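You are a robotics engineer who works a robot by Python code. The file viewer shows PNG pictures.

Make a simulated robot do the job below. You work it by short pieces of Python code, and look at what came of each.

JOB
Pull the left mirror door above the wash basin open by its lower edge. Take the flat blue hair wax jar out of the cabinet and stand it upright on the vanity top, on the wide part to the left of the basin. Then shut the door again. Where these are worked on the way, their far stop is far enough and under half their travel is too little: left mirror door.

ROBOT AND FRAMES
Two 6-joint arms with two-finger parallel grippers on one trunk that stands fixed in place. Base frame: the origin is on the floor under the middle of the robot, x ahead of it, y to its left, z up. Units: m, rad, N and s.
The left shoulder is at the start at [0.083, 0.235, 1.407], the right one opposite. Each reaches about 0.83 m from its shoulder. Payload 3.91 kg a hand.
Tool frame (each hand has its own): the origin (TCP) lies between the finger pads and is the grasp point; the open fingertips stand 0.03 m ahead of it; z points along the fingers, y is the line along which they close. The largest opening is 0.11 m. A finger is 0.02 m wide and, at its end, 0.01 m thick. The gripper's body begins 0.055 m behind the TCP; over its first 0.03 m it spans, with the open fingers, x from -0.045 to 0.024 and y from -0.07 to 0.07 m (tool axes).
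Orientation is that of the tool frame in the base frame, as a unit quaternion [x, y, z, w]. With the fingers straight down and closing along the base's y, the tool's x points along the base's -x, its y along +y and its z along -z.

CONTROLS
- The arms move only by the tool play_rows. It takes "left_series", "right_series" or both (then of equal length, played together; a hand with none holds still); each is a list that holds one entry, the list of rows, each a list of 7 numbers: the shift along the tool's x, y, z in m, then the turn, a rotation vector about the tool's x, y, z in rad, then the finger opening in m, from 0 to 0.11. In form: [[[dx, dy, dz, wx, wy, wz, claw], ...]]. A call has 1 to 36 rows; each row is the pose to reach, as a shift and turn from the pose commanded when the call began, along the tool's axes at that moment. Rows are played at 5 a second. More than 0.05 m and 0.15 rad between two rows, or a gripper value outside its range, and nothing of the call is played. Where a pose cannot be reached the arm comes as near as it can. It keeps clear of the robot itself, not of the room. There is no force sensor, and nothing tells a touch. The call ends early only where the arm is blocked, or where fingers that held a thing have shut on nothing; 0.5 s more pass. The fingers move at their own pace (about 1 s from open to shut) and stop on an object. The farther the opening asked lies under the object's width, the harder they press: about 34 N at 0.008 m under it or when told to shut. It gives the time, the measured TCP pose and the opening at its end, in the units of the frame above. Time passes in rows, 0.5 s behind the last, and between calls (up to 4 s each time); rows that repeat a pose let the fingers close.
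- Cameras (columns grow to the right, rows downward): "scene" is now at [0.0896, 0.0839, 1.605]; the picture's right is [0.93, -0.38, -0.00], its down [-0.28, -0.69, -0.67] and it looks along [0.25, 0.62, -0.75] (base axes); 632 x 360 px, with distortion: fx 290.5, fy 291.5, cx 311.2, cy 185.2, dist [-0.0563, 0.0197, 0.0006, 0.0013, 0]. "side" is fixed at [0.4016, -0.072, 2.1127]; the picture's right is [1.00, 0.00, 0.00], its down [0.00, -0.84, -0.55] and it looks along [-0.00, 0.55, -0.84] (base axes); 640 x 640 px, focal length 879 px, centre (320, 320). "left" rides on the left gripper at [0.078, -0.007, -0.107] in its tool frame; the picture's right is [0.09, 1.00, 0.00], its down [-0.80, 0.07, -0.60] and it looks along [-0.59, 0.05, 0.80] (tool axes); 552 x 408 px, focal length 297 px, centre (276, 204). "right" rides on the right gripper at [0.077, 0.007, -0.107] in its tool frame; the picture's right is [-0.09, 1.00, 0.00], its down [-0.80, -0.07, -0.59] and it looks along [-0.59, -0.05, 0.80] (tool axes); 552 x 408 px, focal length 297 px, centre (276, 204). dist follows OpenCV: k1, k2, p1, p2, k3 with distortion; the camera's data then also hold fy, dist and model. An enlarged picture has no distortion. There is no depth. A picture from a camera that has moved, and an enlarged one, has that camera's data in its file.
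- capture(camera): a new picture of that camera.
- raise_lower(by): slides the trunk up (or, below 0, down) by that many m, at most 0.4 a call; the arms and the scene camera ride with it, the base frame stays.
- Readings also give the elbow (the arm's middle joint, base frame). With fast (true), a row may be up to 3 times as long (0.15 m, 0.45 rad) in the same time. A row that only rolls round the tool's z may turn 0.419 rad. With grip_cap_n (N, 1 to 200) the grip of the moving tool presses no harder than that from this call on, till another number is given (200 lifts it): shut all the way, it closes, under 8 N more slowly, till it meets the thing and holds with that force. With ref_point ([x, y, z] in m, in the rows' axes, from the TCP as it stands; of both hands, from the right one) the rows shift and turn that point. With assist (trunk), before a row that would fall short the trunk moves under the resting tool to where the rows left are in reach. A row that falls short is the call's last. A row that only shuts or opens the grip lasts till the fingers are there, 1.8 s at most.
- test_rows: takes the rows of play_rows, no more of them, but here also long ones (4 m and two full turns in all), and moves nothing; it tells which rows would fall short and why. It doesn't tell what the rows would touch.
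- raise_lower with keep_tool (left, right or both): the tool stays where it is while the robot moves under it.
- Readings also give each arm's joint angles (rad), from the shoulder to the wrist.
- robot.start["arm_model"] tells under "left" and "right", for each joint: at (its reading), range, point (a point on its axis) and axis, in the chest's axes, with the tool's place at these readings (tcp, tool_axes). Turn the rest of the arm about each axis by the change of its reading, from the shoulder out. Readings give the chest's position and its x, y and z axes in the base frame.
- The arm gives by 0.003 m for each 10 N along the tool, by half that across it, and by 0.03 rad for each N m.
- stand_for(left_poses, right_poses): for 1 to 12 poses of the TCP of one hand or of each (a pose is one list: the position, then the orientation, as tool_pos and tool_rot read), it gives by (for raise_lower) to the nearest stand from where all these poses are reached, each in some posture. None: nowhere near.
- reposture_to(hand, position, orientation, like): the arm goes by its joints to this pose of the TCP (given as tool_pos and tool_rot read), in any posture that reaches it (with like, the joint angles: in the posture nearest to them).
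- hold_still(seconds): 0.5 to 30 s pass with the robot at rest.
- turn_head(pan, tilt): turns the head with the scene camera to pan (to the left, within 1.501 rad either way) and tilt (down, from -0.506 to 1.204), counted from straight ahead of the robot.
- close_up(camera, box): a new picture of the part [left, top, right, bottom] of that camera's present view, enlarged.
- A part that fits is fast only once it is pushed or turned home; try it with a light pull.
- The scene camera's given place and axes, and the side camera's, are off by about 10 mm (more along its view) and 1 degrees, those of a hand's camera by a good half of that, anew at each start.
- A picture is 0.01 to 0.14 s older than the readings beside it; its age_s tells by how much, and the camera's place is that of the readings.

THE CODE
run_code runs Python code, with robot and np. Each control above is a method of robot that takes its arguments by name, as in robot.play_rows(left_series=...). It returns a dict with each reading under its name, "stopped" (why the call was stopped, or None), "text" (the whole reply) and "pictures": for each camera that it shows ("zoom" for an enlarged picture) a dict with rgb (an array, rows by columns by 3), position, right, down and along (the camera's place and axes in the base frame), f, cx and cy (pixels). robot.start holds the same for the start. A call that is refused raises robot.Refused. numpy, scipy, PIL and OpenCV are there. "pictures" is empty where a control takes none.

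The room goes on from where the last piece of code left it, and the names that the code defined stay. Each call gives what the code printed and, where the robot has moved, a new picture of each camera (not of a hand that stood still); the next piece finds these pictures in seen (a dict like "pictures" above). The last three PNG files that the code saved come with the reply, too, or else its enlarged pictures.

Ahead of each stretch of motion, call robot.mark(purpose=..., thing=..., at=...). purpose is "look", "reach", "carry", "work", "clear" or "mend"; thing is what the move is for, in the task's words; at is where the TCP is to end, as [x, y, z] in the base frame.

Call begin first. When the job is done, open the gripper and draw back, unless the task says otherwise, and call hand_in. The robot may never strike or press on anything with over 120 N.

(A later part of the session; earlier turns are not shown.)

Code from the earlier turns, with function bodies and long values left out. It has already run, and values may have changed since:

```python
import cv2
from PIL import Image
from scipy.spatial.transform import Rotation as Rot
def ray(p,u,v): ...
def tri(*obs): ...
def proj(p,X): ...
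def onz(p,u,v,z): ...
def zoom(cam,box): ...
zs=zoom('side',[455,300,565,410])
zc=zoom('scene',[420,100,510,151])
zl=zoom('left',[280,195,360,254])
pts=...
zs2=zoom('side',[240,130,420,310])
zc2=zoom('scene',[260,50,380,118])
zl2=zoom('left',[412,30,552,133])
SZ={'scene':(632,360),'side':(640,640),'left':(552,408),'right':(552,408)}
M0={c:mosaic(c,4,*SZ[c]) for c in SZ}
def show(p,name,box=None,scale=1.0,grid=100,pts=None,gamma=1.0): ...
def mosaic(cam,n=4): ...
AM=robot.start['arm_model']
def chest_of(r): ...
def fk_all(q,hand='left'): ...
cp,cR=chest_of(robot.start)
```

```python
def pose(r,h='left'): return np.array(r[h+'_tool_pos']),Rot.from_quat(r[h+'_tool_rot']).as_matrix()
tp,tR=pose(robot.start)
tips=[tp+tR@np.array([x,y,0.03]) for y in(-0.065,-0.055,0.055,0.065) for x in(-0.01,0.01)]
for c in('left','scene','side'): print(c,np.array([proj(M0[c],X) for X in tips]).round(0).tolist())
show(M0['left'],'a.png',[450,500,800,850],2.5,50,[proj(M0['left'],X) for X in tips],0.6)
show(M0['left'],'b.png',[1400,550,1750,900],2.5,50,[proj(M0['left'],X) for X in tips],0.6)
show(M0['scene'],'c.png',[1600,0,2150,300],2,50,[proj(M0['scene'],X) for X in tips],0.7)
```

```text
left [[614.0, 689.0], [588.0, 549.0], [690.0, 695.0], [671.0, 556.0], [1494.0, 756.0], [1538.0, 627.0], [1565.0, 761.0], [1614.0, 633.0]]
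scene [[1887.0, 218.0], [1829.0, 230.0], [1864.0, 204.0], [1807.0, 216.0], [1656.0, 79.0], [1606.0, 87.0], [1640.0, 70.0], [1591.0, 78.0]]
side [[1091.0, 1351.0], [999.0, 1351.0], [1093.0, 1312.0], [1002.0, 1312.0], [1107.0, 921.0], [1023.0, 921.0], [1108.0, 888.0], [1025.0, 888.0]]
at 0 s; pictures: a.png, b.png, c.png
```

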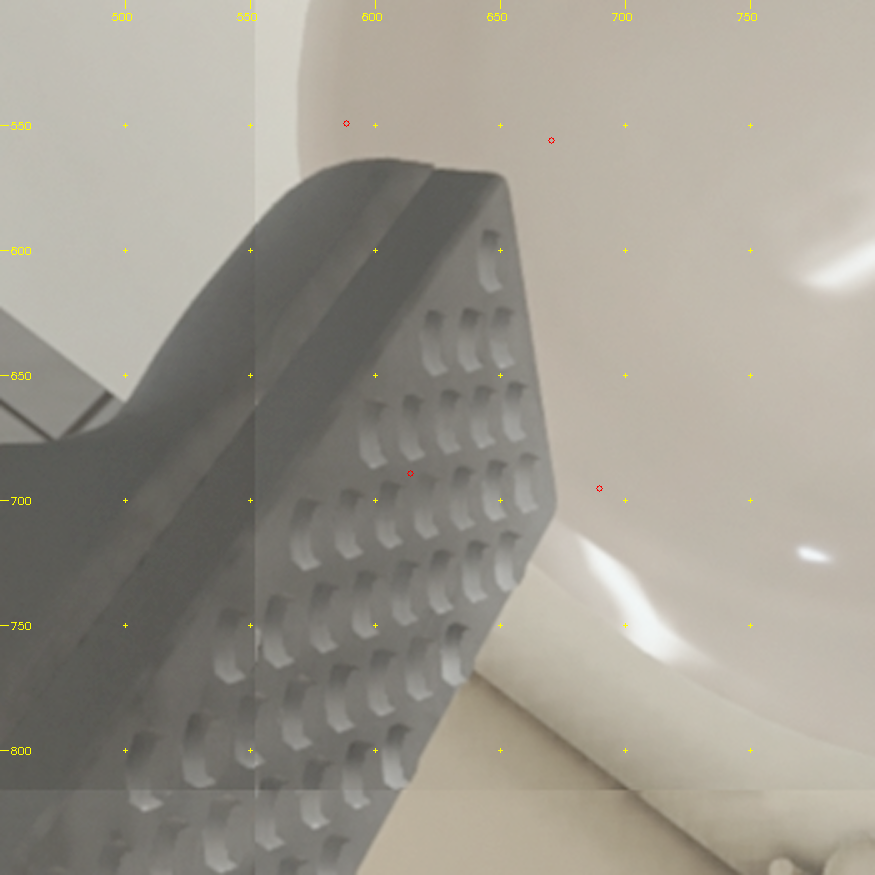

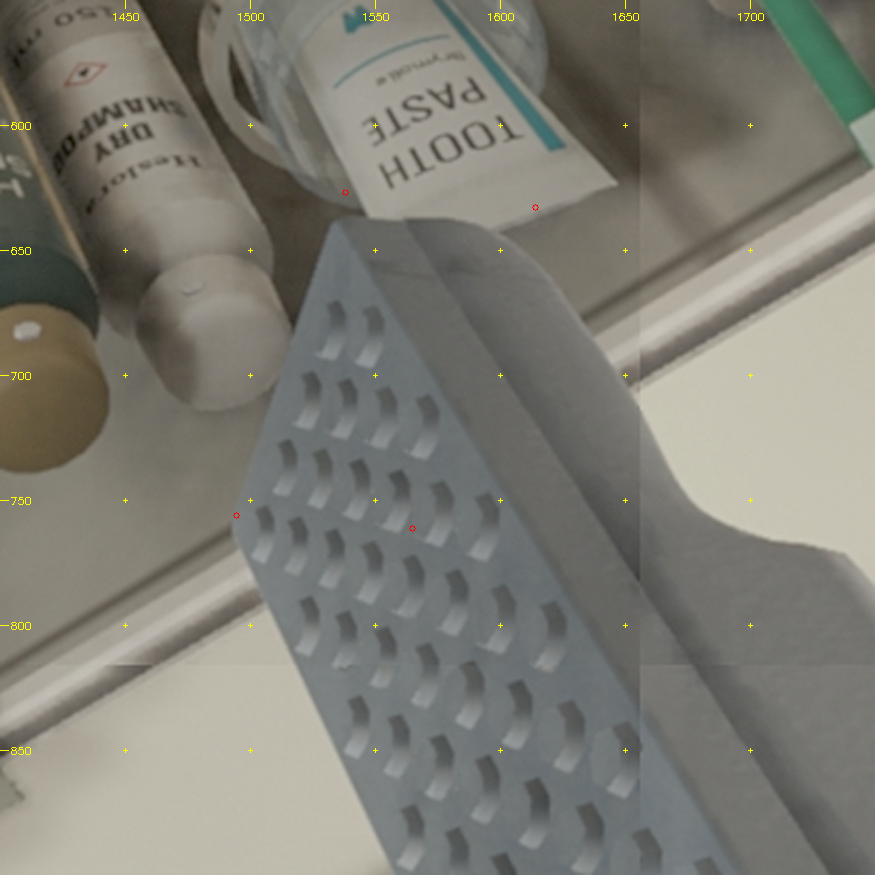

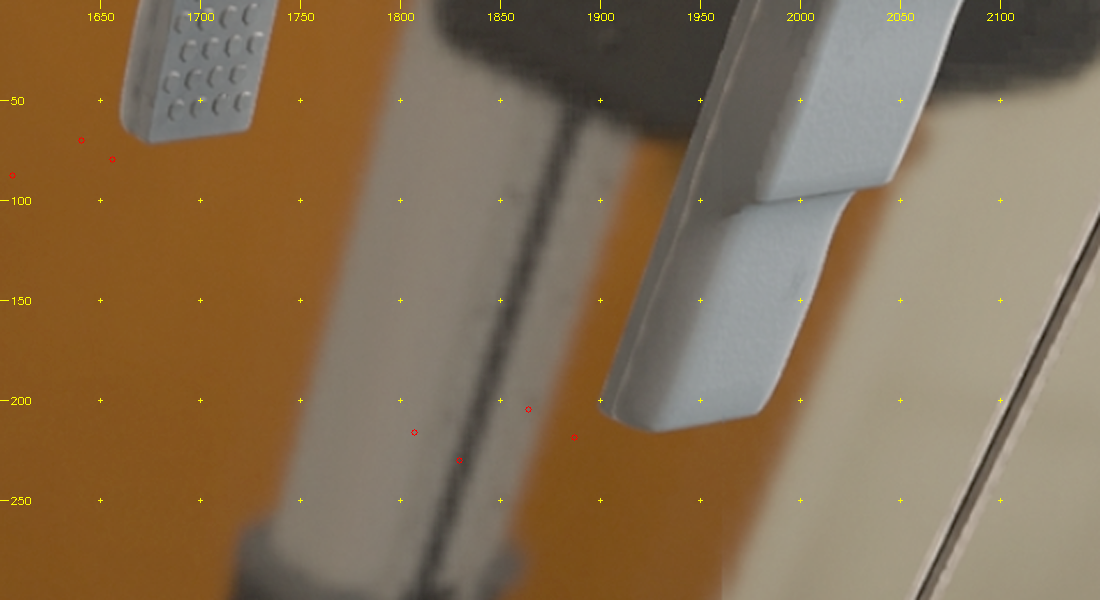

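```python
from scipy.optimize import least_squares
def corr(p,d):
    # d: 3 translation, 3 rotation in camera axes
    Rc=np.array([p['right'],p['down'],p['along']]).T
    U,_,Vt=np.linalg.svd(Rc);Rc=U@Vt
    Rn=Rc@Rot.from_rotvec(d[3:]).as_matrix()
    q=dict(p);q.update(position=np.array(p['position'])+Rc@d[:3],right=Rn[:,0],down=Rn[:,1],along=Rn[:,2]);return q
def RM(th): return np.array([[np.cos(th),-np.sin(th),0],[np.sin(th),np.cos(th),0],[0,0,1]])
OBS=[] # (cam,pic,(u,v),spec,sigma)
def sc(x,y): return (1150+x/0.8,y/0.8)
def sd(x,y): return (2*x,2*y)
def lf(x,y): return (200+x/0.7,y/0.7)
def rt(x,y): return (x/0.6,y/0.6)
def add(cam,pic,uv,spec,s=2.): OBS.append((cam,{k:v for k,v in pic.items() if k!='rgb'},np.array(uv,float),spec,s))
F=lambda x,y,r=robot.start,h='left':pose(r,h)[0]+pose(r,h)[1]@np.array([x,y,0.03])
for (x,y),uv in {(.01,-.055):(652,569),(-.01,-.055):(673,706),(.01,.055):(1535,637),(-.01,.055):(1492,764)}.items(): add('left',M0['left'],uv,F(x,y),4)
for (x,y),uv in {(.01,-.055):(558,627),(-.01,-.055):(613,762),(.01,.055):(1520,537),(-.01,.055):(1503,687)}.items(): add('right',M0['right'],uv,F(x,y,h='right'),5)
for (x,y),uv in {(.01,.055):(1673,72),(-.01,.055):(1725,64),(.01,-.055):(1899,206)}.items(): add('scene',M0['scene'],uv,F(x,y),3)
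add('side',M0['side'],(1046,1414),F(0,-.064),6)
sp={'Lol':('uLl','nlip','zlip'),'Lor':('uLr','nlip','zlip'),'Lil':('uLl','ndoor','zlip'),'Lir':('uLr','ndoor','zlip'),'Rol':('uRl','nlip','zlip'),'Ror':('uRr','nlip','zlip'),'Ril':('uRl','ndoor','zlip'),'Rir':('uRr','ndoor','zlip')}
for k,(a,b,c) in pts.items():
    add('side',zs,a,sp[k],4);add('scene',zc,b,sp[k],3);add('left',zl,c,sp[k],3)
add('side',zs2,(300,484),('uside','nwall','ztop'),4);add('left',zl2,(281,167),('uside','nwall','ztop'),3)
add('side',zs2,(359,524),('g1','nwall','ztop'),4);add('left',zl2,(219,213),('g1','nwall','ztop'));add('scene',M0['scene'],sc(181,516),('g1','nwall','ztop'))
add('left',zl2,(400,305),('g1','nwall','zg'));add('scene',M0['scene'],sc(185,397),('g1','nwall','zg'))
add('scene',M0['scene'],sc(358,443),('g2','nwall','zg'));add('scene',M0['scene'],sc(553,495),('g3','nwall','zg'));add('scene',M0['scene'],sc(772,553),('g4','nwall','zg'))
add('side',M0['side'],sd(1226,981),('g4','nwall','ztop'),4);add('scene',M0['scene'],sc(688,670),('g4','nwall','ztop'));add('left',M0['left'],lf(663,572),('g4','nwall','ztop'))
add('left',zl,(56,315),('g4','nwall',None),3);add('left',zl,(470,75),('g3','nwall',None),3);add('side',zs,(385,520),('g3','nwall',None),6)
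add('scene',M0['scene'],sc(895,732),('g5','nwall','ztop'));add('left',M0['left'],lf(542,652),('g5','nwall','ztop'))
add('scene',M0['scene'],sc(599,940),('du','dn','dz'));add('left',M0['left'],lf(520,349),('du','dn','dz'));add('side',M0['side'],sd(960,1261),('du','dn','dz'),5)
add('scene',M0['scene'],sc(1002,912),('cu','cn','cz'));add('left',M0['left'],lf(394,594),('cu','cn','cz'));add('right',M0['right'],rt(1236,490),('cu','cn','cz'),3)
add('left',M0['left'],lf(90,369),('vr','vf','ztop'),4);add('right',M0['right'],rt(848,131),('vr','vf','ztop'),6)
add('side',M0['side'],sd(154,938),('vl','vf','ztop'),4);add('side',M0['side'],sd(300,815),('vl',None,'ztop'),4);add('side',M0['side'],sd(600,574),('vl',None,'ztop'),4)
add('scene',zc2,(194,176),('uh','ndoor','zdb'));add('scene',zc,(301,161),('ue','ndoor','zdb'),3);add('side',zs,(333,298),('ue','ndoor','zdb'),4);add('left',zl,(273,251),('ue','ndoor','zdb'),3)
add('scene',M0['scene'],sc(92,5),('uh','ndoor',None));add('side',M0['side'],sd(503,10),('uh','ndoor',None),4)
add('scene',M0['scene'],sc(834,15),('ugap','ndoor',None));add('scene',zc,(306,161),('ugap','ndoor',None),3)
add('side',M0['side'],sd(1256,5),('ue','ndoor',None),4)
add('side',zs2,(262,254),(None,'ndoor','zdb'),5)
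# hair spray nozzle
add('side',zs,(15,354),('hu','hn','hz'),4);add('scene',M0['scene'],sc(471,517),('hu','hn','hz'));add('left',M0['left'],(1411,682),('hu','hn','hz'))
# floor tile crossings in the right camera
for (i,j),xy in {(0,0):(668,68),(1,0):(766,161),(0,-1):(588,179),(1,-1):(684,259),(0,-2):(520,273),(1,-2):(612,342),(-1,-1):(481,89),(-1,-2):(416,197),(-2,-2):(298,110),(0,-3):(461,355),(1,-3):(550,413),(2,-3):(632,467),(2,-2):(695,401)}.items():
    add('right',M0['right'],rt(*xy),('fu%d'%j,'fn%d'%i,0.0),2.5)
CAMS=['scene','side','left','right']
def solve(init=None,verbose=True):
    names=sorted({s for o in OBS if isinstance(o[3],tuple) for s in o[3] if isinstance(s,str)})
    x0={n:None for n in names}
    for o in OBS:
        if isinstance(o[3],tuple):
            z=o[3][2] if isinstance(o[3][2],float) else 1.0
            oo,dd=ray(o[1],*o[2]);X=RM(-0.76).T@(oo+dd*(1.0 if z else 1.4))
            for i,s in enumerate(o[3]):
                if isinstance(s,str) and x0[s] is None:x0[s]=X[i]
    if init: x0.update({k:v for k,v in init.items() if k in x0})
    def res(x,det=False):
        D={c:x[6*i:6*i+6] for i,c in enumerate(CAMS)};R=RM(x[24]);V=dict(zip(names,x[25:]));out=[];dd=[]
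        for c in CAMS:
            k=1 if c in('scene','side') else 0.55
            out+=list(D[c]/(k*np.array([.008,.008,.014,.014,.014,.014])))
        cache={}
        for c,p,uv,spec,s in OBS:
            key=(c,tuple(p['position']),tuple(p['along']),p['f'],p['cx'],p['cy'])
            if key not in cache: cache[key]=corr(p,D[c])
            q=cache[key]
            if not isinstance(spec,tuple): e=list((proj(q,spec)-uv)/s)
            else:
                X=np.array([V[a] if isinstance(a,str) else (0 if a is None else a) for a in spec])
                if None in spec:
                    ax=R[:,spec.index(None)];o,d=ray(q,*uv);nn=np.cross(R@X-o,ax);e=[nn@d/np.linalg.norm(nn)*q['f']/s]
                else: e=list((proj(q,R@X)-uv)/s)
            out+=e;dd.append((c,spec,np.round(e,1)))
        return dd if det else np.array(out)
    x=np.r_[np.zeros(24),-0.76,[x0[n] for n in names]]
    S=least_squares(res,x,x_scale=0.01);S=least_squares(res,S.x,loss='soft_l1',f_scale=2,x_scale=0.01)
    sig=np.sqrt(np.diag(np.linalg.pinv(S.jac.T@S.jac)))
    D={c:S.x[6*i:6*i+6] for i,c in enumerate(CAMS)};V=dict(zip(names,S.x[25:]))
    if verbose:
        print('cost',S.cost,'theta',np.degrees(S.x[24]),np.degrees(sig[24]));print(D)
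        print({n:(round(float(V[n]),4),round(float(sig[25+i]),4)) for i,n in enumerate(names)})
        for d in res(S.x,True):
            if np.abs(d[2]).max()>2:print(d)
    return D,S.x[24],V
D,TH,V=solve()
```

```text
cost 20.187146140190634 theta -44.98873178306182 0.16510554544216113
{'scene': array([-0.0084, -0.0041,  0.0207,  0.0027, -0.0114, -0.0195]), 'side': array([ 0.0012, -0.0083,  0.0028,  0.0066, -0.0021,  0.0114]), 'left': array([ 0.0013, -0.0018,  0.0024, -0.0007, -0.0004,  0.002 ]), 'right': array([ 0.0078, -0.0007,  0.0156, -0.0038,  0.0037,  0.0101])}
{'cn': (0.7609, 0.0037), 'cu': (0.533, 0.0028), 'cz': (0.8059, 0.0047), 'dn': (0.6682, 0.0036), 'du': (0.2487, 0.0028), 'dz': (0.671, 0.0072), 'fn-1': (0.146, 0.0059), 'fn-2': (-0.0519, 0.0067), 'fn0': (0.3438, 0.0057), 'fn1': (0.5441, 0.0059), 'fn2': (0.7444, 0.007), 'fu-1': (0.8494, 0.0079), 'fu-2': (1.0486, 0.0086), 'fu-3': (1.2468, 0.01), 'fu0': (0.6497, 0.0077), 'g1': (-0.3328, 0.0043), 'g2': (-0.1324, 0.0034), 'g3': (0.0692, 0.0025), 'g4': (0.2696, 0.0027), 'g5': (0.4692, 0.0035), 'hn': (0.8486, 0.0035), 'hu': (0.0002, 0.0024), 'hz': (1.0035, 0.004), 'ndoor': (0.8116, 0.0023), 'nlip': (0.7982, 0.0023), 'nwall': (0.9501, 0.0044), 'uLl': (0.0265, 0.002), 'uLr': (0.0818, 0.002), 'uRl': (0.1067, 0.0021), 'uRr': (0.1616, 0.0021), 'ue': (0.0918, 0.002), 'ugap': (0.0931, 0.0021), 'uh': (-0.3574, 0.0034), 'uside': (-0.3732, 0.0047), 'vf': (0.3742, 0.0022), 'vl': (-0.3727, 0.0041), 'vr': (0.5538, 0.0027), 'zdb': (1.1781, 0.002), 'zg': (0.9763, 0.004), 'zlip': (1.1773, 0.002), 'ztop': (0.7945, 0.0051)}
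at 0 s; pictures: none, as the robot has not moved
```

```python
TH=np.radians(-45.0);RR=RM(TH)
C0={c:corr(M0[c],D[c]) for c in CAMS}
toR=lambda X:RR.T@np.array(X)
toB=lambda X:RR@np.array(X)
def onp(p,uv,ax,val):
    o,d=ray(p,*uv);o=toR(o);d=toR(d);return o+d*(val-o[ax])/d[ax]
print('tall front',onp(C0['side'],sd(322,795),0,-0.373),onp(C0['side'],sd(160,255),0,-0.373),onp(C0['side'],sd(342,779),0,-0.373))
nf=onp(C0['side'],sd(322,795),0,-0.373)[1]
print('tall left edge',onp(C0['side'],sd(5,320),1,nf),onp(C0['side'],sd(130,605),1,nf))
print('handle feet',onp(C0['side'],sd(145,365),1,nf),onp(C0['side'],sd(85,235),1,nf))
print('left wall floor',onp(C0['side'],sd(130,1042),2,0),onp(C0['side'],sd(30,1122),2,0))
print('spray nozzle',toR(tri((C0['scene'],*sc(116,472)),(C0['left'],*lf(1212,62)))[0]))
print('spray back',toR(tri((C0['scene'],*sc(176,530)),(C0['left'],*lf(1035,88)))[0]))
print('spray base',onp(C0['side'],sd(540,800),2,0.795),onp(C0['left'],lf(940,55),2,0.795))
print('basin left',[onp(C0['side'],sd(*a),2,0.795) for a in[(636,1170),(660,1275),(680,1050),(780,960),(870,936)]])
for h in('left','right'):print(h,toR(robot.start[h+'_tool_pos']),toR(robot.start[h+'_elbow']))
show(M0['scene'],'a.png',[0,0,1400,1500],0.6)

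OFF=tp-(cp+cR@fk_all(robot.start['left_joint angles'])[0])
RNG=np.array(AM['left']['range']);IDX=[0,1,3,4,5,6]
def fkb(q,dz=0):
    p,R,P,A=fk_all(q);o=cp+OFF+[0,0,dz];return o+cR@p,cR@R,o+P@cR.T,A@cR.T
def ik(p,R,q0,dz=0,it=60):
    q=np.array(q0,float)
    for _ in range(it):
        pp,RRr,P,A=fkb(q,dz);e=np.r_[p-pp,0.3*Rot.from_matrix(R@RRr.T).as_rotvec()]
        if np.linalg.norm(e)<1e-4:break
        J=np.array([np.r_[np.cross(A[i],pp-P[i]),0.3*A[i]] for i in IDX]).T
        dq=J.T@np.linalg.solve(J@J.T+1e-4*np.eye(6),e);dq*=min(1,0.5/np.abs(dq).max())
        q[IDX]+=dq;q=np.clip(q,RNG[:,0],RNG[:,1])
    return q,np.linalg.norm(e)
def ik_all(p,R,dz=0,n=30):
    rng=np.random.default_rng(0);S=[]
    for _ in range(n):
        q,e=ik(p,R,rng.uniform(RNG[:,0],RNG[:,1]),dz)
        if e<1e-3 and not any(np.abs(q-s).max()<0.05 for s in S):S.append(q)
    return S
HINGE=np.array([-0.3574,0.815])
def doorT(phi):
    R=RM(-phi);h=np.r_[HINGE,0];return lambda X:h+R@(np.array(X)-h),R
def lip_pose(phi,psi,side,back=0.0,u=0.056,gap=0.002,z=1.1755):
    # psi>0: hand comes from the right; side=+1: camera on the right, -1: on the left
    zt=np.array([-np.sin(psi),np.cos(psi),0]);xt=side*np.array([np.cos(psi),np.sin(psi),0]);yt=np.cross(zt,xt)
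    tip=np.array([u,V['ndoor']-gap-0.01*abs(np.sin(psi)),z]);p=tip-zt*(0.03+back)
    T,R=doorT(phi);return toB(T(p)),RR@R@np.array([xt,yt,zt]).T
for psi in(-20,0,20,35):
    S=ik_all(*lip_pose(0,np.radians(psi),1))
    for q in S:
        print('psi',psi,'start',q.round(2))
        for ph in range(5,86,5):
            q,e=ik(*lip_pose(np.radians(ph),np.radians(psi),1),q)
            if ph%10==0 or e>1e-3:print('   ',ph,q.round(2),round(e,4),'elbow',toR(fkb(q)[2][3]).round(2),'wrist',toR(fkb(q)[2][5]).round(2))
            if e>1e-3:break
```

```text
tall front [-0.373   0.552   0.8005] [-0.373   0.5615  1.4174] [-0.373   0.574   0.8001]
tall left edge [-0.6405  0.552   1.1789] [-0.6403  0.552   0.8141]
handle feet [-0.4228  0.552   1.2968] [-0.4423  0.552   1.393 ]
left wall floor [-0.7011  0.3474  0.    ] [-0.7052  0.2002  0.    ]
spray nozzle [-0.3041  0.7177  1.0534]
spray back [-0.2219  0.6635  1.0598]
spray base [-0.2396  0.6802  0.795 ] [-0.2376  0.6854  0.795 ]
basin left [array([0.04  , 0.5139, 0.795 ]), array([0.1061, 0.4719, 0.795 ]), array([-0.0015,  0.6045,  0.795 ]), array([0.0037, 0.7149, 0.795 ]), array([0.0417, 0.7813, 0.795 ])]
left [-0.0359  0.53    1.4921] [-0.2819  0.3636  1.6771]
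right [0.6196 0.2893 1.1167] [0.4501 0.0707 1.1992]
psi -20 start [ 0.05  0.7   0.    1.74 -0.58 -0.59  2.81]
    10 [-0.15  0.77  0.    1.95 -0.57 -0.5   2.88] 0.0001 elbow [-0.3   0.38  1.15] wrist [-0.06  0.54  1.18]
    20 [-0.39  0.89  0.    2.1  -0.82 -0.39  3.  ] 0.0638 elbow [-0.36  0.35  1.2 ] wrist [-0.11  0.5   1.18]
psi -20 start [ 0.05  0.7   0.    1.74  2.56  0.59 -0.34]
    10 [-0.15  0.77  0.    1.95  2.57  0.5  -0.26] 0.0001 elbow [-0.3   0.38  1.15] wrist [-0.06  0.54  1.18]
    20 [-0.39  0.89  0.    2.1   2.32  0.39  0.08] 0.0 elbow [-0.36  0.35  1.2 ] wrist [-0.11  0.5   1.18]
    30 [-0.66  1.05  0.    2.17  1.64  0.4   0.83] 0.0 elbow [-0.42  0.33  1.27] wrist [-0.17  0.46  1.18]
    40 [-0.95  1.24  0.    2.16  1.12  0.66  1.37] 0.0 elbow [-0.44  0.34  1.36] wrist [-0.24  0.43  1.18]
    50 [-1.15  1.39  0.    2.06  0.85  0.99  1.57] 0.0263 elbow [-0.44  0.36  1.42] wrist [-0.29  0.43  1.18]
psi 0 start [ 0.2   0.49  0.    1.69 -0.83 -0.93  2.76]
    10 [-0.02  0.5   0.    1.97 -0.73 -0.86  2.7 ] 0.0 elbow [-0.22  0.36  1.1 ] wrist [0.01 0.52 1.18]
    20 [-0.25  0.56  0.    2.18 -0.69 -0.74  2.74] 0.0001 elbow [-0.29  0.31  1.11] wrist [-0.05  0.46  1.18]
    30 [-0.53  0.7   0.    2.31 -0.84 -0.59  3.  ] 0.0042 elbow [-0.37  0.27  1.17] wrist [-0.11  0.41  1.18]
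psi 0 start [ 0.2   0.49  0.    1.7   2.31  0.93 -0.38]
    10 [-0.02  0.5   0.    1.97  2.41  0.86 -0.45] 0.0 elbow [-0.22  0.36  1.1 ] wrist [0.01 0.52 1.18]
    20 [-0.25  0.56  0.    2.18  2.45  0.74 -0.41] 0.0001 elbow [-0.29  0.31  1.11] wrist [-0.05  0.46  1.18]
    30 [-0.53  0.7   0.    2.31  2.3   0.59 -0.13] 0.0 elbow [-0.37  0.27  1.17] wrist [-0.11  0.41  1.18]
    40 [-0.85  0.9   0.    2.34  1.74  0.55  0.56] 0.0 elbow [-0.43  0.26  1.27] wrist [-0.19  0.38  1.18]
    50 [-1.15  1.11  0.    2.26  1.17  0.78  1.17] 0.0051 elbow [-0.46  0.27  1.37] wrist [-0.26  0.36  1.18]
psi 20 start [ 0.37  0.34  0.    1.52 -1.11 -1.23  2.81]
    10 [ 0.14  0.28  0.    1.87 -1.05 -1.13  2.67] 0.0 elbow [-0.13  0.35  1.07] wrist [0.09 0.52 1.18]
    20 [-0.1   0.25  0.    2.14 -0.96 -0.99  2.59] 0.0 elbow [-0.18  0.28  1.07] wrist [0.03 0.45 1.18]
    30 [-0.38  0.29  0.    2.35 -0.89 -0.81  2.61] 0.0001 elbow [-0.26  0.21  1.09] wrist [-0.04  0.38  1.18]
    40 [-0.71  0.45  0.    2.45 -1.02 -0.63  2.95] 0.0 elbow [-0.36  0.17  1.16] wrist [-0.12  0.34  1.18]
    45 [-0.89  0.57  0.    2.45 -1.26 -0.59  3.  ] 0.0906 elbow [-0.4   0.16  1.22] wrist [-0.16  0.32  1.18]
psi 20 start [ 0.37  0.34  0.    1.52  2.04  1.23 -0.33]
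    10 [ 0.14  0.28  0.    1.87  2.09  1.13 -0.47] 0.0 elbow [-0.13  0.35  1.07] wrist [0.09 0.52 1.18]
    20 [-0.1   0.25  0.    2.15  2.18  0.99 -0.56] 0.0 elbow [-0.18  0.28  1.07] wrist [0.03 0.45 1.18]
    30 [-0.38  0.29  0.    2.35  2.26  0.81 -0.53] 0.0001 elbow [-0.26  0.21  1.09] wrist [-0.04  0.38  1.18]
    40 [-0.71  0.45  0.    2.45  2.13  0.63 -0.19] 0.0 elbow [-0.36  0.17  1.16] wrist [-0.12  0.34  1.18]
    50 [-1.06  0.7   0.    2.42  1.55  0.62  0.59] 0.0 elbow [-0.44  0.16  1.29] wrist [-0.21  0.3   1.18]
    55 [-1.15  0.83  0.    2.36  1.26  0.74  0.94] 0.0306 elbow [-0.46  0.19  1.33] wrist [-0.24  0.31  1.17]
psi 35 start [ 0.52  0.29  0.    1.3  -1.25 -1.45  2.9 ]
    10 [ 0.27  0.2   0.    1.71 -1.26 -1.34  2.73] 0.0 elbow [-0.07  0.36  1.08] wrist [0.14 0.53 1.18]
    20 [ 0.02  0.1   0.    2.04 -1.22 -1.16  2.6 ] 0.0 elbow [-0.11  0.27  1.06] wrist [0.08 0.45 1.18]
    30 [-0.26  0.04  0.    2.3  -1.13 -0.94  2.54] 0.0 elbow [-0.17  0.18  1.06] wrist [0.01 0.38 1.18]
    40 [-0.6   0.1   0.    2.46 -1.06 -0.72  2.66] 0.0 elbow [-0.26  0.11  1.11] wrist [-0.07  0.32  1.18]
    50 [-0.96  0.35  0.    2.5  -1.34 -0.59  3.  ] 0.0698 elbow [-0.37  0.08  1.21] wrist [-0.16  0.28  1.18]
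psi 35 start [ 0.52  0.29  0.    1.3   1.89  1.45 -0.24]
    10 [ 0.27  0.2   0.    1.72  1.89  1.34 -0.42] 0.0 elbow [-0.07  0.36  1.08] wrist [0.14 0.53 1.18]
    20 [ 0.02  0.1   0.    2.04  1.92  1.16 -0.54] 0.0 elbow [-0.11  0.27  1.06] wrist [0.08 0.45 1.18]
    30 [-0.26  0.04  0.    2.3   2.01  0.94 -0.6 ] 0.0 elbow [-0.17  0.18  1.06] wrist [0.01 0.38 1.18]
    40 [-0.59  0.1   0.    2.46  2.08  0.72 -0.48] 0.0 elbow [-0.26  0.11  1.11] wrist [-0.07  0.32  1.18]
    50 [-0.96  0.35  0.    2.5   1.8   0.59  0.1 ] 0.0 elbow [-0.37  0.08  1.21] wrist [-0.16  0.28  1.18]
    60 [-1.15  0.66  0.    2.39  1.25  0.76  0.88] 0.0605 elbow [-0.44  0.13  1.3 ] wrist [-0.23  0.28  1.17]
at 0 s; pictures: a.png
```

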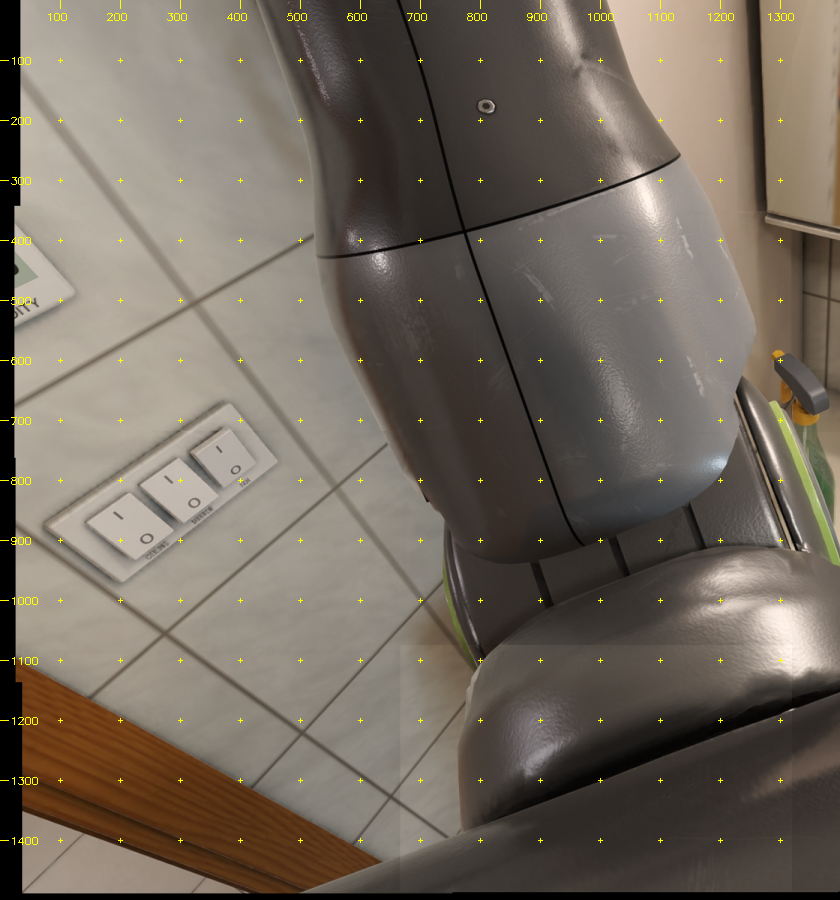

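```python
for dz in(0.035,-0.1,-0.2,-0.25,-0.3,-0.35,-0.4,-0.5):
  for psi in(0,20,40):
    S=ik_all(*lip_pose(0,np.radians(psi),1),dz,14)
    for q in S:
        q0=q.copy();last=0;ql=q
        for ph in range(2,91,2):
            q,e=ik(*lip_pose(np.radians(ph),np.radians(psi),1),q,dz)
            if e>1e-3:break
            last=ph;ql=q
        print(dz,psi,q0.round(2),'max',last,ql.round(2),'elbow',toR(fkb(ql,dz)[2][3]).round(2))
```

```text
0.035 0 [ 0.18  0.45  0.    1.61 -0.93 -0.87  2.87] max 28 [-0.48  0.57  0.    2.19 -0.92 -0.51  3.  ] elbow [-0.34  0.25  1.17]
0.035 20 [ 0.35  0.31  0.    1.43 -1.17 -1.19  2.92] max 38 [-0.65  0.33  0.    2.33 -1.12 -0.56  2.98] elbow [-0.32  0.15  1.17]
-0.1 0 [ 0.3   0.63  0.    1.88 -0.58 -1.14  2.55] max 26 [-0.35  1.04  0.    2.5  -0.48 -1.04  2.94] elbow [-0.37  0.39  1.14]
-0.1 0 [ 0.3   0.63  0.    1.88  2.56  1.15 -0.59] max 26 [-0.35  1.04  0.    2.5   2.66  1.04 -0.2 ] elbow [-0.37  0.39  1.14]
-0.1 20 [ 0.47  0.43  0.    1.71 -0.94 -1.37  2.56] max 24 [-0.03  0.43  0.    2.47 -0.67 -1.29  2.34] elbow [-0.2   0.34  0.99]
-0.1 40 [ 0.65  0.34  0.    1.41 -1.22 -1.59  2.67] max 30 [-0.    0.07  0.    2.51 -1.02 -1.27  2.15] elbow [-0.11  0.26  0.96]
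-0.2 0 [ 0.47  0.78  0.    1.97 -0.37 -1.35  2.42] max 20 [ 0.02  1.31  0.    2.51 -0.1  -1.37  2.92] elbow [-0.33  0.48  1.11]
-0.2 0 [ 0.47  0.78  0.    1.97  2.77  1.35 -0.72] max 4 [ 0.4   0.82  0.    2.09  2.84  1.38 -0.7 ] elbow [-0.18  0.5   1.  ]
-0.2 20 [ 0.63  0.53  0.    1.79 -0.81 -1.51  2.35] max 20 [ 0.35  0.63  0.    2.48 -0.51 -1.7   2.21] elbow [-0.15  0.46  0.95]
-0.2 20 [ 0.63  0.53  0.    1.79  2.33  1.51 -0.79] max 20 [ 0.35  0.63  0.    2.48  2.63  1.7  -0.94] elbow [-0.15  0.46  0.95]
-0.2 40 [ 0.79  0.41  0.    1.5  -1.16 -1.66  2.44] max 26 [ 0.42  0.26  0.    2.51 -0.98 -1.68  1.89] elbow [-0.05  0.4   0.91]
-0.25 0 [ 0.57  0.84  0.    1.98 -0.28 -1.44  2.36] max 18 [ 0.2   1.4   0.    2.47  0.09 -1.45  2.89] elbow [-0.31  0.51  1.1 ]
-0.25 0 [ 0.57  0.84  0.    1.98  2.86  1.44 -0.78] max 0 [ 0.57  0.84  0.    1.98  2.86  1.44 -0.78] elbow [-0.15  0.53  0.98]
-0.25 20 [ 0.73  0.57  0.    1.8  -0.76 -1.57  2.26] max 20 [ 0.52  0.74  0.    2.49 -0.4  -1.86  2.17] elbow [-0.14  0.51  0.95]
-0.25 20 [ 0.73  0.58  0.    1.8   2.38  1.57 -0.88] max 20 [ 0.52  0.74  0.    2.49  2.75  1.86 -0.97] elbow [-0.14  0.51  0.95]
-0.25 40 [ 0.88  0.45  0.    1.51 -1.14 -1.68  2.34] max 24 [ 0.62  0.35  0.    2.45 -0.96 -1.82  1.8 ] elbow [-0.02  0.46  0.9 ]
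-0.3 0 [ 0.69  0.89  0.    1.96 -0.2  -1.51  2.3 ] max 18 [ 0.32  1.58  0.    2.45  0.28 -1.45  2.96] elbow [-0.32  0.51  1.12]
-0.3 20 [ 0.84  0.61  0.    1.79 -0.72 -1.62  2.18] max 20 [ 0.69  0.83  0.    2.47 -0.28 -1.99  2.14] elbow [-0.12  0.55  0.95]
-0.3 20 [ 0.85  0.61  0.    1.79  2.43  1.62 -0.96] max 20 [ 0.69  0.83  0.    2.47  2.86  1.99 -1.  ] elbow [-0.12  0.55  0.95]
-0.3 40 [ 0.98  0.48  0.    1.49 -1.12 -1.69  2.26] max 26 [ 0.8   0.45  0.    2.5  -0.89 -2.    1.66] elbow [-0.    0.51  0.91]
-0.35 0 [ 0.83  0.91  0.    1.92 -0.15 -1.56  2.22] max 18 [ 0.49  1.63  0.    2.4   0.45 -1.47  2.89] elbow [-0.31  0.51  1.09]
-0.35 20 [ 0.96  0.64  0.    1.75 -0.69 -1.65  2.1 ] max 16 [ 0.87  0.79  0.    2.3  -0.34 -1.98  2.03] elbow [-0.08  0.56  0.93]
-0.35 20 [ 0.96  0.64  0.    1.75  2.46  1.65 -1.04] max 16 [ 0.87  0.79  0.    2.3   2.8   1.98 -1.12] elbow [-0.08  0.56  0.93]
-0.35 40 [ 1.09  0.5   0.    1.46 -1.11 -1.7   2.19] max 22 [ 0.95  0.49  0.    2.32 -0.9  -1.99  1.66] elbow [0.02 0.53 0.91]
-0.35 40 [ 1.09  0.5   0.    1.46  2.03  1.7  -0.96] max 22 [ 0.96  0.5   0.    2.32  2.24  1.99 -1.48] elbow [0.02 0.53 0.91]
-0.4 0 [ 0.97  0.92  0.    1.86 -0.11 -1.6   2.14] max 20 [ 0.56  1.87  0.    2.35  0.65 -1.33  2.97] elbow [-0.33  0.47  1.12]
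-0.4 20 [ 1.09  0.66  0.    1.69 -0.67 -1.67  2.03] max 14 [ 1.03  0.78  0.    2.17 -0.36 -1.97  1.94] elbow [-0.05  0.57  0.92]
-0.4 20 [ 1.09  0.66  0.    1.69  2.48  1.67 -1.11] max 14 [ 1.03  0.78  0.    2.17  2.78  1.97 -1.2 ] elbow [-0.05  0.57  0.92]
-0.4 40 [ 1.2   0.52  0.    1.39 -1.1  -1.69  2.13] max 20 [ 1.1   0.53  0.    2.18 -0.9  -1.99  1.64] elbow [0.03 0.54 0.91]
-0.4 40 [ 1.21  0.52  0.    1.39  2.04  1.69 -1.01] max 20 [ 1.1   0.53  0.    2.18  2.25  1.99 -1.51] elbow [0.03 0.54 0.91]
-0.5 0 [ 1.27  0.89  0.    1.67 -0.12 -1.62  1.94] max 26 [ 1.07  1.72  0.    2.21  0.98 -1.51  2.54] elbow [-0.3  0.5  1. ]
-0.5 20 [ 1.36  0.67  0.    1.5  -0.67 -1.64  1.92] max 14 [ 1.33  0.77  0.    1.96 -0.37 -1.97  1.78] elbow [-0.01  0.58  0.91]
-0.5 20 [ 1.36  0.67  0.    1.5   2.48  1.64 -1.23] max 14 [ 1.33  0.77  0.    1.96  2.77  1.97 -1.37] elbow [-0.01  0.58  0.91]
-0.5 40 [ 1.46  0.54  0.    1.18 -1.11 -1.64  2.06] max 20 [ 1.39  0.57  0.    1.97 -0.86 -1.99  1.54] elbow [0.06 0.55 0.91]
-0.5 40 [ 1.46  0.54  0.    1.18  2.03  1.64 -1.08] max 20 [ 1.39  0.57  0.    1.97  2.28  1.99 -1.6 ] elbow [0.06 0.55 0.91]
at 0 s; pictures: none, as the robot has not moved
```

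```python
ULIP=0.5*(V['uLl']+V['uLr'])
def lip2(phi,al,side,back=0.0,gap=0.002,z=1.1753,u=None):
    # al>0: fingers point upward; side=+1: camera above
    u=ULIP if u is None else u
    zt=np.array([0,np.cos(al),np.sin(al)]);up=np.array([0,-np.sin(al),np.cos(al)]);xt=side*up;yt=np.cross(zt,xt)
    k=np.clip(al/np.radians(40),-1,1)
    tip=np.array([u,V['ndoor']-gap-0.01*abs(np.sin(al)),z+k*0.01*np.cos(al)]);p=tip-zt*(0.03+back)
    T,R=doorT(phi);return toB(T(p)),RR@R@np.array([xt,yt,zt]).T
for dz in(0.03,0,-0.1,-0.2):
  for al in(-60,-45,20,30,45,55):
    for side in(1,):
      S=ik_all(*lip2(0,np.radians(al),side),dz,14)
      for q in S:
        q0=q.copy();last=0;ql=q
        for ph in range(2,91,2):
            q,e=ik(*lip2(np.radians(ph),np.radians(al),side),q,dz)
            if e>1e-3:break
            last=ph;ql=q
        print(dz,al,side,q0.round(2),'max',last,ql.round(2),'elbow',toR(fkb(ql,dz)[2][3]).round(2))
```

```text
0.03 -60 1 [ 0.53  0.77  0.    1.54 -2.75  1.71  0.78] max 34 [-0.35  1.56  0.    2.42 -2.31  1.09  1.15] elbow [-0.37  0.46  1.43]
0.03 -60 1 [ 0.53  0.77  0.    1.54  0.39 -1.71 -2.37] max 34 [-0.35  1.56  0.    2.42  0.83 -1.09 -1.99] elbow [-0.37  0.46  1.43]
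0.03 -45 1 [ 0.41  0.71  0.    1.69  0.14 -1.55 -2.31] max 36 [-0.68  1.63  0.    2.5   0.16 -0.89 -1.57] elbow [-0.38  0.45  1.46]
0.03 20 1 [ 0.19  0.4   0.    1.38 -1.66 -0.82 -1.23] max 76 [-1.1   0.93  0.    1.44 -2.85 -1.73  0.48] elbow [-0.46  0.23  1.36]
0.03 20 1 [0.19 0.4  0.   1.38 1.48 0.82 1.91] max 42 [-0.75  0.6   0.    2.01  0.7   0.71  2.97] elbow [-0.39  0.2   1.22]
0.03 30 1 [ 0.23  0.39  0.    1.2  -1.98 -0.93 -0.93] max 78 [-0.98  0.86  0.    1.31 -2.85 -1.92  0.57] elbow [-0.45  0.22  1.32]
0.03 30 1 [0.23 0.39 0.   1.2  1.16 0.93 2.21] max 38 [-0.59  0.48  0.    1.89  0.61  0.83  2.98] elbow [-0.34  0.2   1.17]
0.03 45 1 [ 0.37  0.39  0.    0.82 -2.31 -1.25 -0.59] max 74 [-0.85  0.73  0.    1.34 -2.8  -1.97  0.59] elbow [-0.42  0.21  1.27]
0.03 45 1 [0.37 0.39 0.   0.82 0.83 1.25 2.55] max 32 [-0.35  0.39  0.    1.63  0.52  1.08  2.96] elbow [-0.27  0.24  1.12]
0.03 55 1 [ 0.6   0.39  0.    0.27 -2.45 -1.62 -0.34] max 70 [-0.75  0.64  0.    1.37 -2.76 -1.96  0.57] elbow [-0.4   0.21  1.23]
0.03 55 1 [0.6  0.39 0.   0.27 0.69 1.62 2.8 ] max 30 [-0.21  0.36  0.    1.44  0.48  1.29  2.98] elbow [-0.23  0.27  1.11]
0 -60 1 [ 0.57  0.8   0.    1.56 -2.72  1.77  0.78] max 32 [-0.28  1.69  0.    2.4  -2.21  1.06  1.22] elbow [-0.35  0.47  1.44]
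0 -60 1 [ 0.57  0.8   0.    1.56  0.42 -1.77 -2.36] max 32 [-0.29  1.69  0.    2.4   0.93 -1.06 -1.92] elbow [-0.35  0.47  1.44]
0 -45 1 [ 0.45  0.75  0.    1.72  0.18 -1.61 -2.31] max 32 [-0.49  1.66  0.    2.5   0.38 -0.99 -1.62] elbow [-0.37  0.46  1.43]
0 20 1 [ 0.19  0.43  0.    1.48 -1.54 -0.81 -1.36] max 62 [-1.14  0.94  0.    1.88 -2.61 -1.3   0.19] elbow [-0.46  0.22  1.34]
0 20 1 [0.19 0.43 0.   1.48 1.6  0.81 1.78] max 46 [-0.88  0.74  0.    2.09  0.77  0.8   2.98] elbow [-0.42  0.21  1.24]
0 30 1 [ 0.22  0.41  0.    1.31 -1.89 -0.89 -1.04] max 80 [-1.06  0.94  0.    1.35 -2.8  -1.97  0.56] elbow [-0.45  0.23  1.32]
0 30 1 [0.22 0.41 0.   1.31 1.26 0.89 2.1 ] max 42 [-0.71  0.59  0.    1.99  0.66  0.86  3.  ] elbow [-0.38  0.2   1.18]
0 45 1 [ 0.33  0.41  0.    0.98 -2.26 -1.16 -0.68] max 76 [-0.93  0.81  0.    1.4  -2.74 -1.99  0.58] elbow [-0.44  0.22  1.27]
0 45 1 [0.33 0.41 0.   0.98 0.89 1.16 2.46] max 36 [-0.45  0.45  0.    1.78  0.55  1.04  2.99] elbow [-0.31  0.23  1.12]
0 55 1 [0.47 0.41 0.   0.64 0.73 1.43 2.65] max 32 [-0.28  0.4   0.    1.59  0.51  1.22  2.97] elbow [-0.26  0.27  1.09]
0 55 1 [ 0.47  0.41  0.    0.64 -2.41 -1.43 -0.49] max 72 [-0.83  0.71  0.    1.46 -2.71 -1.97  0.56] elbow [-0.42  0.21  1.23]
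-0.1 -60 1 [ 0.76  0.89  0.    1.57 -2.64  1.96  0.75] max 26 [ 0.17  1.66  0.    2.29 -1.86  1.39  1.12] elbow [-0.33  0.5   1.34]
-0.1 -60 1 [ 0.76  0.89  0.    1.57  0.5  -1.96 -2.39] max 26 [ 0.16  1.66  0.    2.29  1.28 -1.39 -2.02] elbow [-0.33  0.5   1.34]
-0.1 -45 1 [ 0.62  0.86  0.    1.76 -2.83  1.82  0.8 ] max 24 [-0.02  1.73  0.    2.4  -2.25  1.21  1.39] elbow [-0.34  0.49  1.36]
-0.1 -45 1 [ 0.62  0.86  0.    1.76  0.31 -1.82 -2.34] max 24 [-0.02  1.73  0.    2.41  0.89 -1.21 -1.75] elbow [-0.34  0.49  1.36]
-0.1 20 1 [ 0.23  0.55  0.    1.73 -1.16 -0.87 -1.75] max 46 [-1.1   1.24  0.    2.37 -1.85 -1.11 -0.54] elbow [-0.45  0.32  1.28]
-0.1 20 1 [0.23 0.55 0.   1.73 1.98 0.87 1.39] max 46 [-1.1   1.24  0.    2.38  1.29  1.11  2.6 ] elbow [-0.45  0.32  1.28]
-0.1 30 1 [ 0.24  0.52  0.    1.6  -1.52 -0.83 -1.44] max 52 [-1.13  1.13  0.    2.23 -2.18 -1.26 -0.25] elbow [-0.46  0.28  1.27]
-0.1 30 1 [0.24 0.52 0.   1.6  1.62 0.83 1.7 ] max 52 [-1.13  1.13  0.    2.23  0.96  1.26  2.89] elbow [-0.46  0.28  1.27]
-0.1 45 1 [ 0.29  0.5   0.    1.36 -2.01 -0.95 -0.99] max 64 [-1.14  1.04  0.    1.97 -2.47 -1.67  0.12] elbow [-0.46  0.25  1.26]
-0.1 45 1 [0.29 0.5  0.   1.36 1.13 0.95 2.15] max 48 [-0.81  0.83  0.    2.14  0.79  1.17  2.97] elbow [-0.42  0.25  1.15]
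-0.1 55 1 [ 0.36  0.5   0.    1.14 -2.25 -1.13 -0.76] max 74 [-1.11  1.01  0.    1.76 -2.53 -2.    0.38] elbow [-0.46  0.25  1.25]
-0.1 55 1 [0.36 0.5  0.   1.14 0.89 1.13 2.38] max 44 [-0.6   0.67  0.    2.04  0.7   1.18  2.97] elbow [-0.38  0.25  1.08]
-0.2 -45 1 [ 0.85  0.93  0.    1.71 -2.78  1.99  0.72] max 2 [ 0.83  0.95  0.    1.77 -2.72  2.    0.75] elbow [-0.13  0.57  1.1 ]
-0.2 -45 1 [ 0.85  0.93  0.    1.71  0.37 -1.99 -2.42] max 2 [ 0.83  0.95  0.    1.77  0.42 -2.   -2.4 ] elbow [-0.13  0.57  1.1 ]
-0.2 20 1 [ 0.35  0.69  0.    1.88 -0.84 -1.01 -2.03] max 24 [-0.22  1.13  0.    2.49 -0.74 -1.1  -1.62] elbow [-0.35  0.43  1.06]
-0.2 20 1 [0.35 0.69 0.   1.88 2.3  1.01 1.11] max 24 [-0.22  1.13  0.    2.49  2.4   1.1   1.53] elbow [-0.35  0.43  1.06]
-0.2 30 1 [ 0.33  0.66  0.    1.79 -1.15 -0.88 -1.79] max 32 [-0.54  1.25  0.    2.5  -1.23 -1.11 -1.15] elbow [-0.4   0.4   1.11]
-0.2 30 1 [0.33 0.66 0.   1.79 1.99 0.88 1.35] max 32 [-0.54  1.25  0.    2.5   1.91  1.11  1.99] elbow [-0.4   0.4   1.11]
-0.2 45 1 [ 0.34  0.62  0.    1.59 -1.69 -0.85 -1.32] max 48 [-1.07  1.46  0.    2.4  -1.92 -1.6  -0.55] elbow [-0.42  0.38  1.22]
-0.2 45 1 [0.34 0.62 0.   1.59 1.45 0.85 1.82] max 48 [-1.07  1.45  0.    2.4   1.22  1.6   2.59] elbow [-0.42  0.38  1.22]
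-0.2 55 1 [ 0.37  0.61  0.    1.42 -2.01 -0.94 -1.02] max 56 [-1.13  1.37  0.    2.28 -2.16 -1.77 -0.33] elbow [-0.44  0.35  1.21]
-0.2 55 1 [0.38 0.61 0.   1.42 1.13 0.94 2.12] max 56 [-1.13  1.37  0.    2.29  0.98  1.77  2.82] elbow [-0.44  0.35  1.21]
at 0 s; pictures: none, as the robot has not moved
```

```python
from scipy.spatial.transform import Slerp
def box_d(P,lo,hi):
    d=np.maximum(np.array(lo)-P,P-np.array(hi));return np.linalg.norm(np.maximum(d,0),axis=1)+np.minimum(d.max(1),0)
ENV={'vanity':([-0.373,0.36,0],[0.554,0.95,0.797]),'tall':([-0.70,0.552,0],[-0.373,0.95,2.1]),'tallhandle':([-0.45,0.51,1.28],[-0.41,0.56,1.42]),
'leftwall':([-0.9,-1,0],[-0.68,1,2.4]),'spray':([-0.315,0.635,0.79],[-0.19,0.73,1.075]),'bottles':([-0.25,0.83,0.79],[0.18,0.95,1.07]),'tap':([0.21,0.68,0.79],[0.29,0.88,0.96]),
'rightunit':([0.56,0.45,0],[0.9,0.95,2]),'cabR':([0.094,0.798,1.16],[0.56,0.95,1.9]),'cabL':([-0.36,0.83,1.16],[0.094,0.95,1.9]),'cabbottom':([-0.36,0.812,1.155],[0.56,0.95,1.175])}
def body(q,w,dz=0):
    p,R,P,A=fkb(q,dz);S=[];N=[]
    def seg(a,b,r,n,nm):
        for t in np.linspace(0,1,n):S.append(np.r_[a+(b-a)*t,r]);N.append(nm)
    seg(P[1],P[3],0.055,14,'upper');seg(P[3],P[4],0.05,4,'elbow');seg(P[4],P[5],0.043,9,'fore');seg(P[5],P[6],0.04,3,'wrist')
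    T=lambda *a:p+R@np.array(a)
    for s in(-1,1):
        for x in(-0.005,0.005):
            seg(T(x,s*(w/2+0.005),0.025),T(x,s*(w/2+0.005),0.0),0.005,4,'finger');seg(T(x,s*(w/2+0.008),-0.005),T(x,s*(w/2+0.008),-0.055),0.008,5,'finger')
        for x in(-0.035,0.014):seg(T(x,s*(0.06 if x>0 else 0.04),-0.065),T(x,s*0.04,-0.125),0.01,4,'body')
    for x in(-0.035,0.014):seg(T(x,0,-0.065),T(x,0,-0.125),0.01,4,'body')
    seg(T(0.083,-0.007,-0.113),T(0.05,0,-0.125),0.018,2,'camera')
    S=np.array(S);S[:,:3]=S[:,:3]@RR;return S,N
def clear(q,w,phi,dz=0,skip=(),nofinger=False):
    S,N=body(q,w,dz);out={}
    if nofinger:
        m=np.array([n!='finger' for n in N]);S=S[m];N=[n for n in N if n!='finger']
    for k,(lo,hi) in ENV.items():
        if k in skip:continue
        d=box_d(S[:,:3],lo,hi)-S[:,3];i=d.argmin();out[k]=(round(float(d[i]),3),N[i])
    h=np.r_[HINGE,0];Pd=(S[:,:3]-h)@RM(-phi)+h
    for k,(lo,hi) in {'door':([-0.3574,V['ndoor'],1.177],[0.092,V['ndoor']+0.02,1.9]),'lip':([0.026,V['nlip'],1.172],[0.082,V['ndoor']+0.02,1.178])}.items():
        if k in skip:continue
        d=box_d(Pd,lo,hi)-S[:,3];i=d.argmin();out[k]=(round(float(d[i]),3),N[i])
    return sorted([(v[0],v[1],k) for k,v in out.items()])
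CMD={'p':tp.copy(),'R':tR.copy()}
def rows_of(path,ref=None):
    ref=ref or CMD
    return [[float(x) for x in np.r_[ref['R'].T@(p-ref['p']),Rot.from_matrix(ref['R'].T@R).as_rotvec(),w]] for p,R,w in path]
def check(path,q,phi,dz=0,every=2,**kw):
    pp,Rp=fkb(q,dz)[:2]
    for i,(p,R,w) in enumerate(path):
        q1,e=ik(p,R,q,dz);ph=phi[i] if hasattr(phi,'__len__') else phi
        if i%every==0 or i==len(path)-1 or e>1e-3:
            print(i,toR(p).round(3),q1[IDX].round(2),'e%.3f dq%.2f dp%.3f dr%.3f'%(e,np.abs(q1-q).max(),np.linalg.norm(p-pp),Rot.from_matrix(Rp.T@R).magnitude()),clear(q1,w,ph,dz,**kw)[:2])
        q=q1;pp=p;Rp=R
    return q
def ease(n,a=0.2):
    t=np.linspace(0,1,1001);v=np.minimum(1,np.minimum(t,1-t)/a+0.05);s=np.cumsum(v);s=(s-s[0])/(s[-1]-s[0]);return np.interp(np.arange(1,n+1)/n,t,s)
def bez(P,t):
    P=[np.array(x,float) for x in P]
    while len(P)>1:P=[a+(b-a)*t for a,b in zip(P,P[1:])]
    return P[0]
AL=np.radians(30)
pg,Rg=lip2(0,AL,1,back=0.04)
print(toR(pg),np.degrees(Rot.from_matrix(tR.T@Rg).magnitude()))
sl=Slerp([0,1],Rot.from_matrix([tR,Rg]))
path1=[(bez([tp,tp+toB([0.03,0.06,-0.15]),pg-Rg[:,2]*0.06,pg],s),sl(s).as_matrix(),0.11+(0.07-0.11)*s) for s in ease(30)]
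q=check(path1,np.array(robot.start['left_joint angles']),0)
print(robot.test_rows(left_series=[rows_of(path1)])['text'])
```

```text
[0.0541 0.744  1.1468] 157.84440165055588
0 [-0.035  0.531  1.49 ] [ 0.2   2.47  1.88  2.48 -1.53  0.23] e0.000 dq0.02 dp0.003 dr0.017 [(0.153, 'upper', 'tall'), (0.218, 'body', 'door')]
2 [-0.032  0.537  1.475] [ 0.13  2.52  1.9   2.45 -1.47  0.18] e0.000 dq0.04 dp0.010 dr0.053 [(0.166, 'upper', 'tall'), (0.214, 'body', 'door')]
3 [-0.03   0.542  1.463] [ 0.07  2.57  1.92  2.42 -1.43  0.15] e0.002 dq0.06 dp0.013 dr0.071 [(0.175, 'upper', 'tall'), (0.211, 'body', 'door')]
4 [-0.027  0.548  1.447] [-0.    2.57  1.95  2.39 -1.36  0.12] e0.024 dq0.07 dp0.017 dr0.090 [(0.173, 'upper', 'tall'), (0.202, 'body', 'door')]
5 [-0.022  0.556  1.428] [-0.1   2.57  1.98  2.36 -1.27  0.1 ] e0.052 dq0.09 dp0.021 dr0.108 [(0.171, 'upper', 'tall'), (0.195, 'body', 'door')]
6 [-0.018  0.565  1.408] [-0.19  2.57  2.    2.33 -1.18  0.09] e0.085 dq0.10 dp0.022 dr0.112 [(0.171, 'upper', 'tall'), (0.188, 'body', 'door')]
7 [-0.013  0.574  1.388] [-0.29  2.57  2.02  2.3  -1.09  0.09] e0.120 dq0.10 dp0.023 dr0.112 [(0.172, 'upper', 'tall'), (0.184, 'body', 'door')]
8 [-0.008  0.583  1.367] [-0.4   2.57  2.04  2.27 -1.    0.12] e0.159 dq0.10 dp0.023 dr0.112 [(0.174, 'upper', 'tall'), (0.181, 'body', 'door')]
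9 [-0.004  0.592  1.347] [-0.5   2.57  2.04  2.24 -0.92  0.16] e0.200 dq0.10 dp0.023 dr0.112 [(0.177, 'upper', 'tall'), (0.178, 'body', 'door')]
10 [0.001 0.602 1.327] [-0.6   2.57  2.04  2.22 -0.85  0.22] e0.244 dq0.10 dp0.023 dr0.112 [(0.171, 'finger', 'spray'), (0.176, 'body', 'door')]
11 [0.006 0.611 1.307] [-0.7   2.57  2.04  2.19 -0.8   0.29] e0.291 dq0.10 dp0.022 dr0.112 [(0.14, 'finger', 'spray'), (0.175, 'body', 'door')]
12 [0.011 0.621 1.288] [-0.81  2.57  2.02  2.18 -0.77  0.37] e0.340 dq0.10 dp0.022 dr0.112 [(0.111, 'finger', 'spray'), (0.176, 'body', 'door')]
13 [0.016 0.63  1.27 ] [-0.91  2.57  2.    2.18 -0.77  0.45] e0.392 dq0.10 dp0.021 dr0.112 [(0.091, 'finger', 'spray'), (0.179, 'body', 'door')]
14 [0.02  0.64  1.252] [-1.    2.57  1.98  2.21 -0.78  0.51] e0.446 dq0.10 dp0.021 dr0.112 [(0.087, 'finger', 'spray'), (0.179, 'finger', 'tall')]
15 [0.025 0.65  1.235] [-1.1   2.57  1.95  2.24 -0.83  0.56] e0.500 dq0.09 dp0.020 dr0.112 [(0.1, 'finger', 'spray'), (0.152, 'finger', 'tall')]
16 [0.029 0.659 1.219] [-1.15  2.57  1.89  2.25 -0.86  0.61] e0.535 dq0.05 dp0.019 dr0.112 [(0.096, 'body', 'spray'), (0.134, 'finger', 'tall')]
17 [0.033 0.669 1.204] [-1.15  2.57  1.82  2.18 -0.88  0.67] e0.548 dq0.07 dp0.018 dr0.112 [(0.071, 'finger', 'spray'), (0.128, 'finger', 'tall')]
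18 [0.037 0.678 1.191] [-1.15  2.57  1.75  2.13 -0.91  0.72] e0.565 dq0.07 dp0.017 dr0.112 [(0.052, 'finger', 'spray'), (0.122, 'finger', 'tall')]
19 [0.041 0.687 1.179] [-1.15  2.57  1.69  2.09 -0.95  0.76] e0.585 dq0.06 dp0.015 dr0.112 [(0.028, 'finger', 'spray'), (0.115, 'body', 'door')]
20 [0.044 0.696 1.168] [-1.15  2.57  1.63  2.06 -1.    0.79] e0.608 dq0.06 dp0.014 dr0.112 [(0.029, 'finger', 'spray'), (0.099, 'body', 'door')]
21 [0.047 0.705 1.16 ] [-1.15  2.57  1.58  2.03 -1.05  0.82] e0.633 dq0.06 dp0.013 dr0.112 [(0.042, 'finger', 'spray'), (0.085, 'body', 'door')]
22 [0.049 0.713 1.153] [-1.15  2.57  1.53  2.01 -1.12  0.84] e0.658 dq0.06 dp0.011 dr0.112 [(0.058, 'finger', 'spray'), (0.073, 'body', 'door')]
23 [0.051 0.721 1.148] [-1.15  2.57  1.48  1.99 -1.18  0.85] e0.682 dq0.07 dp0.010 dr0.112 [(0.062, 'fore', 'door'), (0.074, 'finger', 'spray')]
24 [0.053 0.728 1.145] [-1.15  2.57  1.43  1.97 -1.25  0.86] e0.705 dq0.07 dp0.008 dr0.107 [(0.052, 'fore', 'door'), (0.07, 'fore', 'cabL')]
25 [0.053 0.734 1.144] [-1.15  2.57  1.4   1.96 -1.31  0.87] e0.723 dq0.06 dp0.006 dr0.089 [(0.044, 'fore', 'door'), (0.063, 'fore', 'cabL')]
26 [0.054 0.738 1.145] [-1.15  2.57  1.37  1.95 -1.36  0.87] e0.736 dq0.05 dp0.004 dr0.071 [(0.039, 'fore', 'door'), (0.057, 'fore', 'cabL')]
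27 [0.054 0.741 1.145] [-1.15  2.57  1.36  1.94 -1.4   0.87] e0.745 dq0.04 dp0.003 dr0.052 [(0.035, 'fore', 'door'), (0.053, 'fore', 'cabL')]
28 [0.054 0.743 1.146] [-1.15  2.57  1.35  1.93 -1.42  0.87] e0.750 dq0.02 dp0.002 dr0.033 [(0.033, 'fore', 'door'), (0.051, 'fore', 'cabL')]
29 [0.054 0.744 1.147] [-1.15  2.57  1.34  1.93 -1.44  0.87] e0.752 dq0.01 dp0.001 dr0.015 [(0.032, 'fore', 'door'), (0.05, 'fore', 'cabL')]
left hand would fall short: row 4, 5, 6, 7, 8, 9, 10, 11, 12, 13, 14, 15, 16, 17, 18, 19, 20, 21, 22, 23, 24, 25, 26, 27, 28, 29, 30 (row 4: joint 2 at its end (1 is at the shoulder); short by 0.003 m and 0.017 rad; another posture of the arm reaches the last pose; with assist the robot looks for a place from which the rows are in reach)
at 0 s; pictures: scene, side
```

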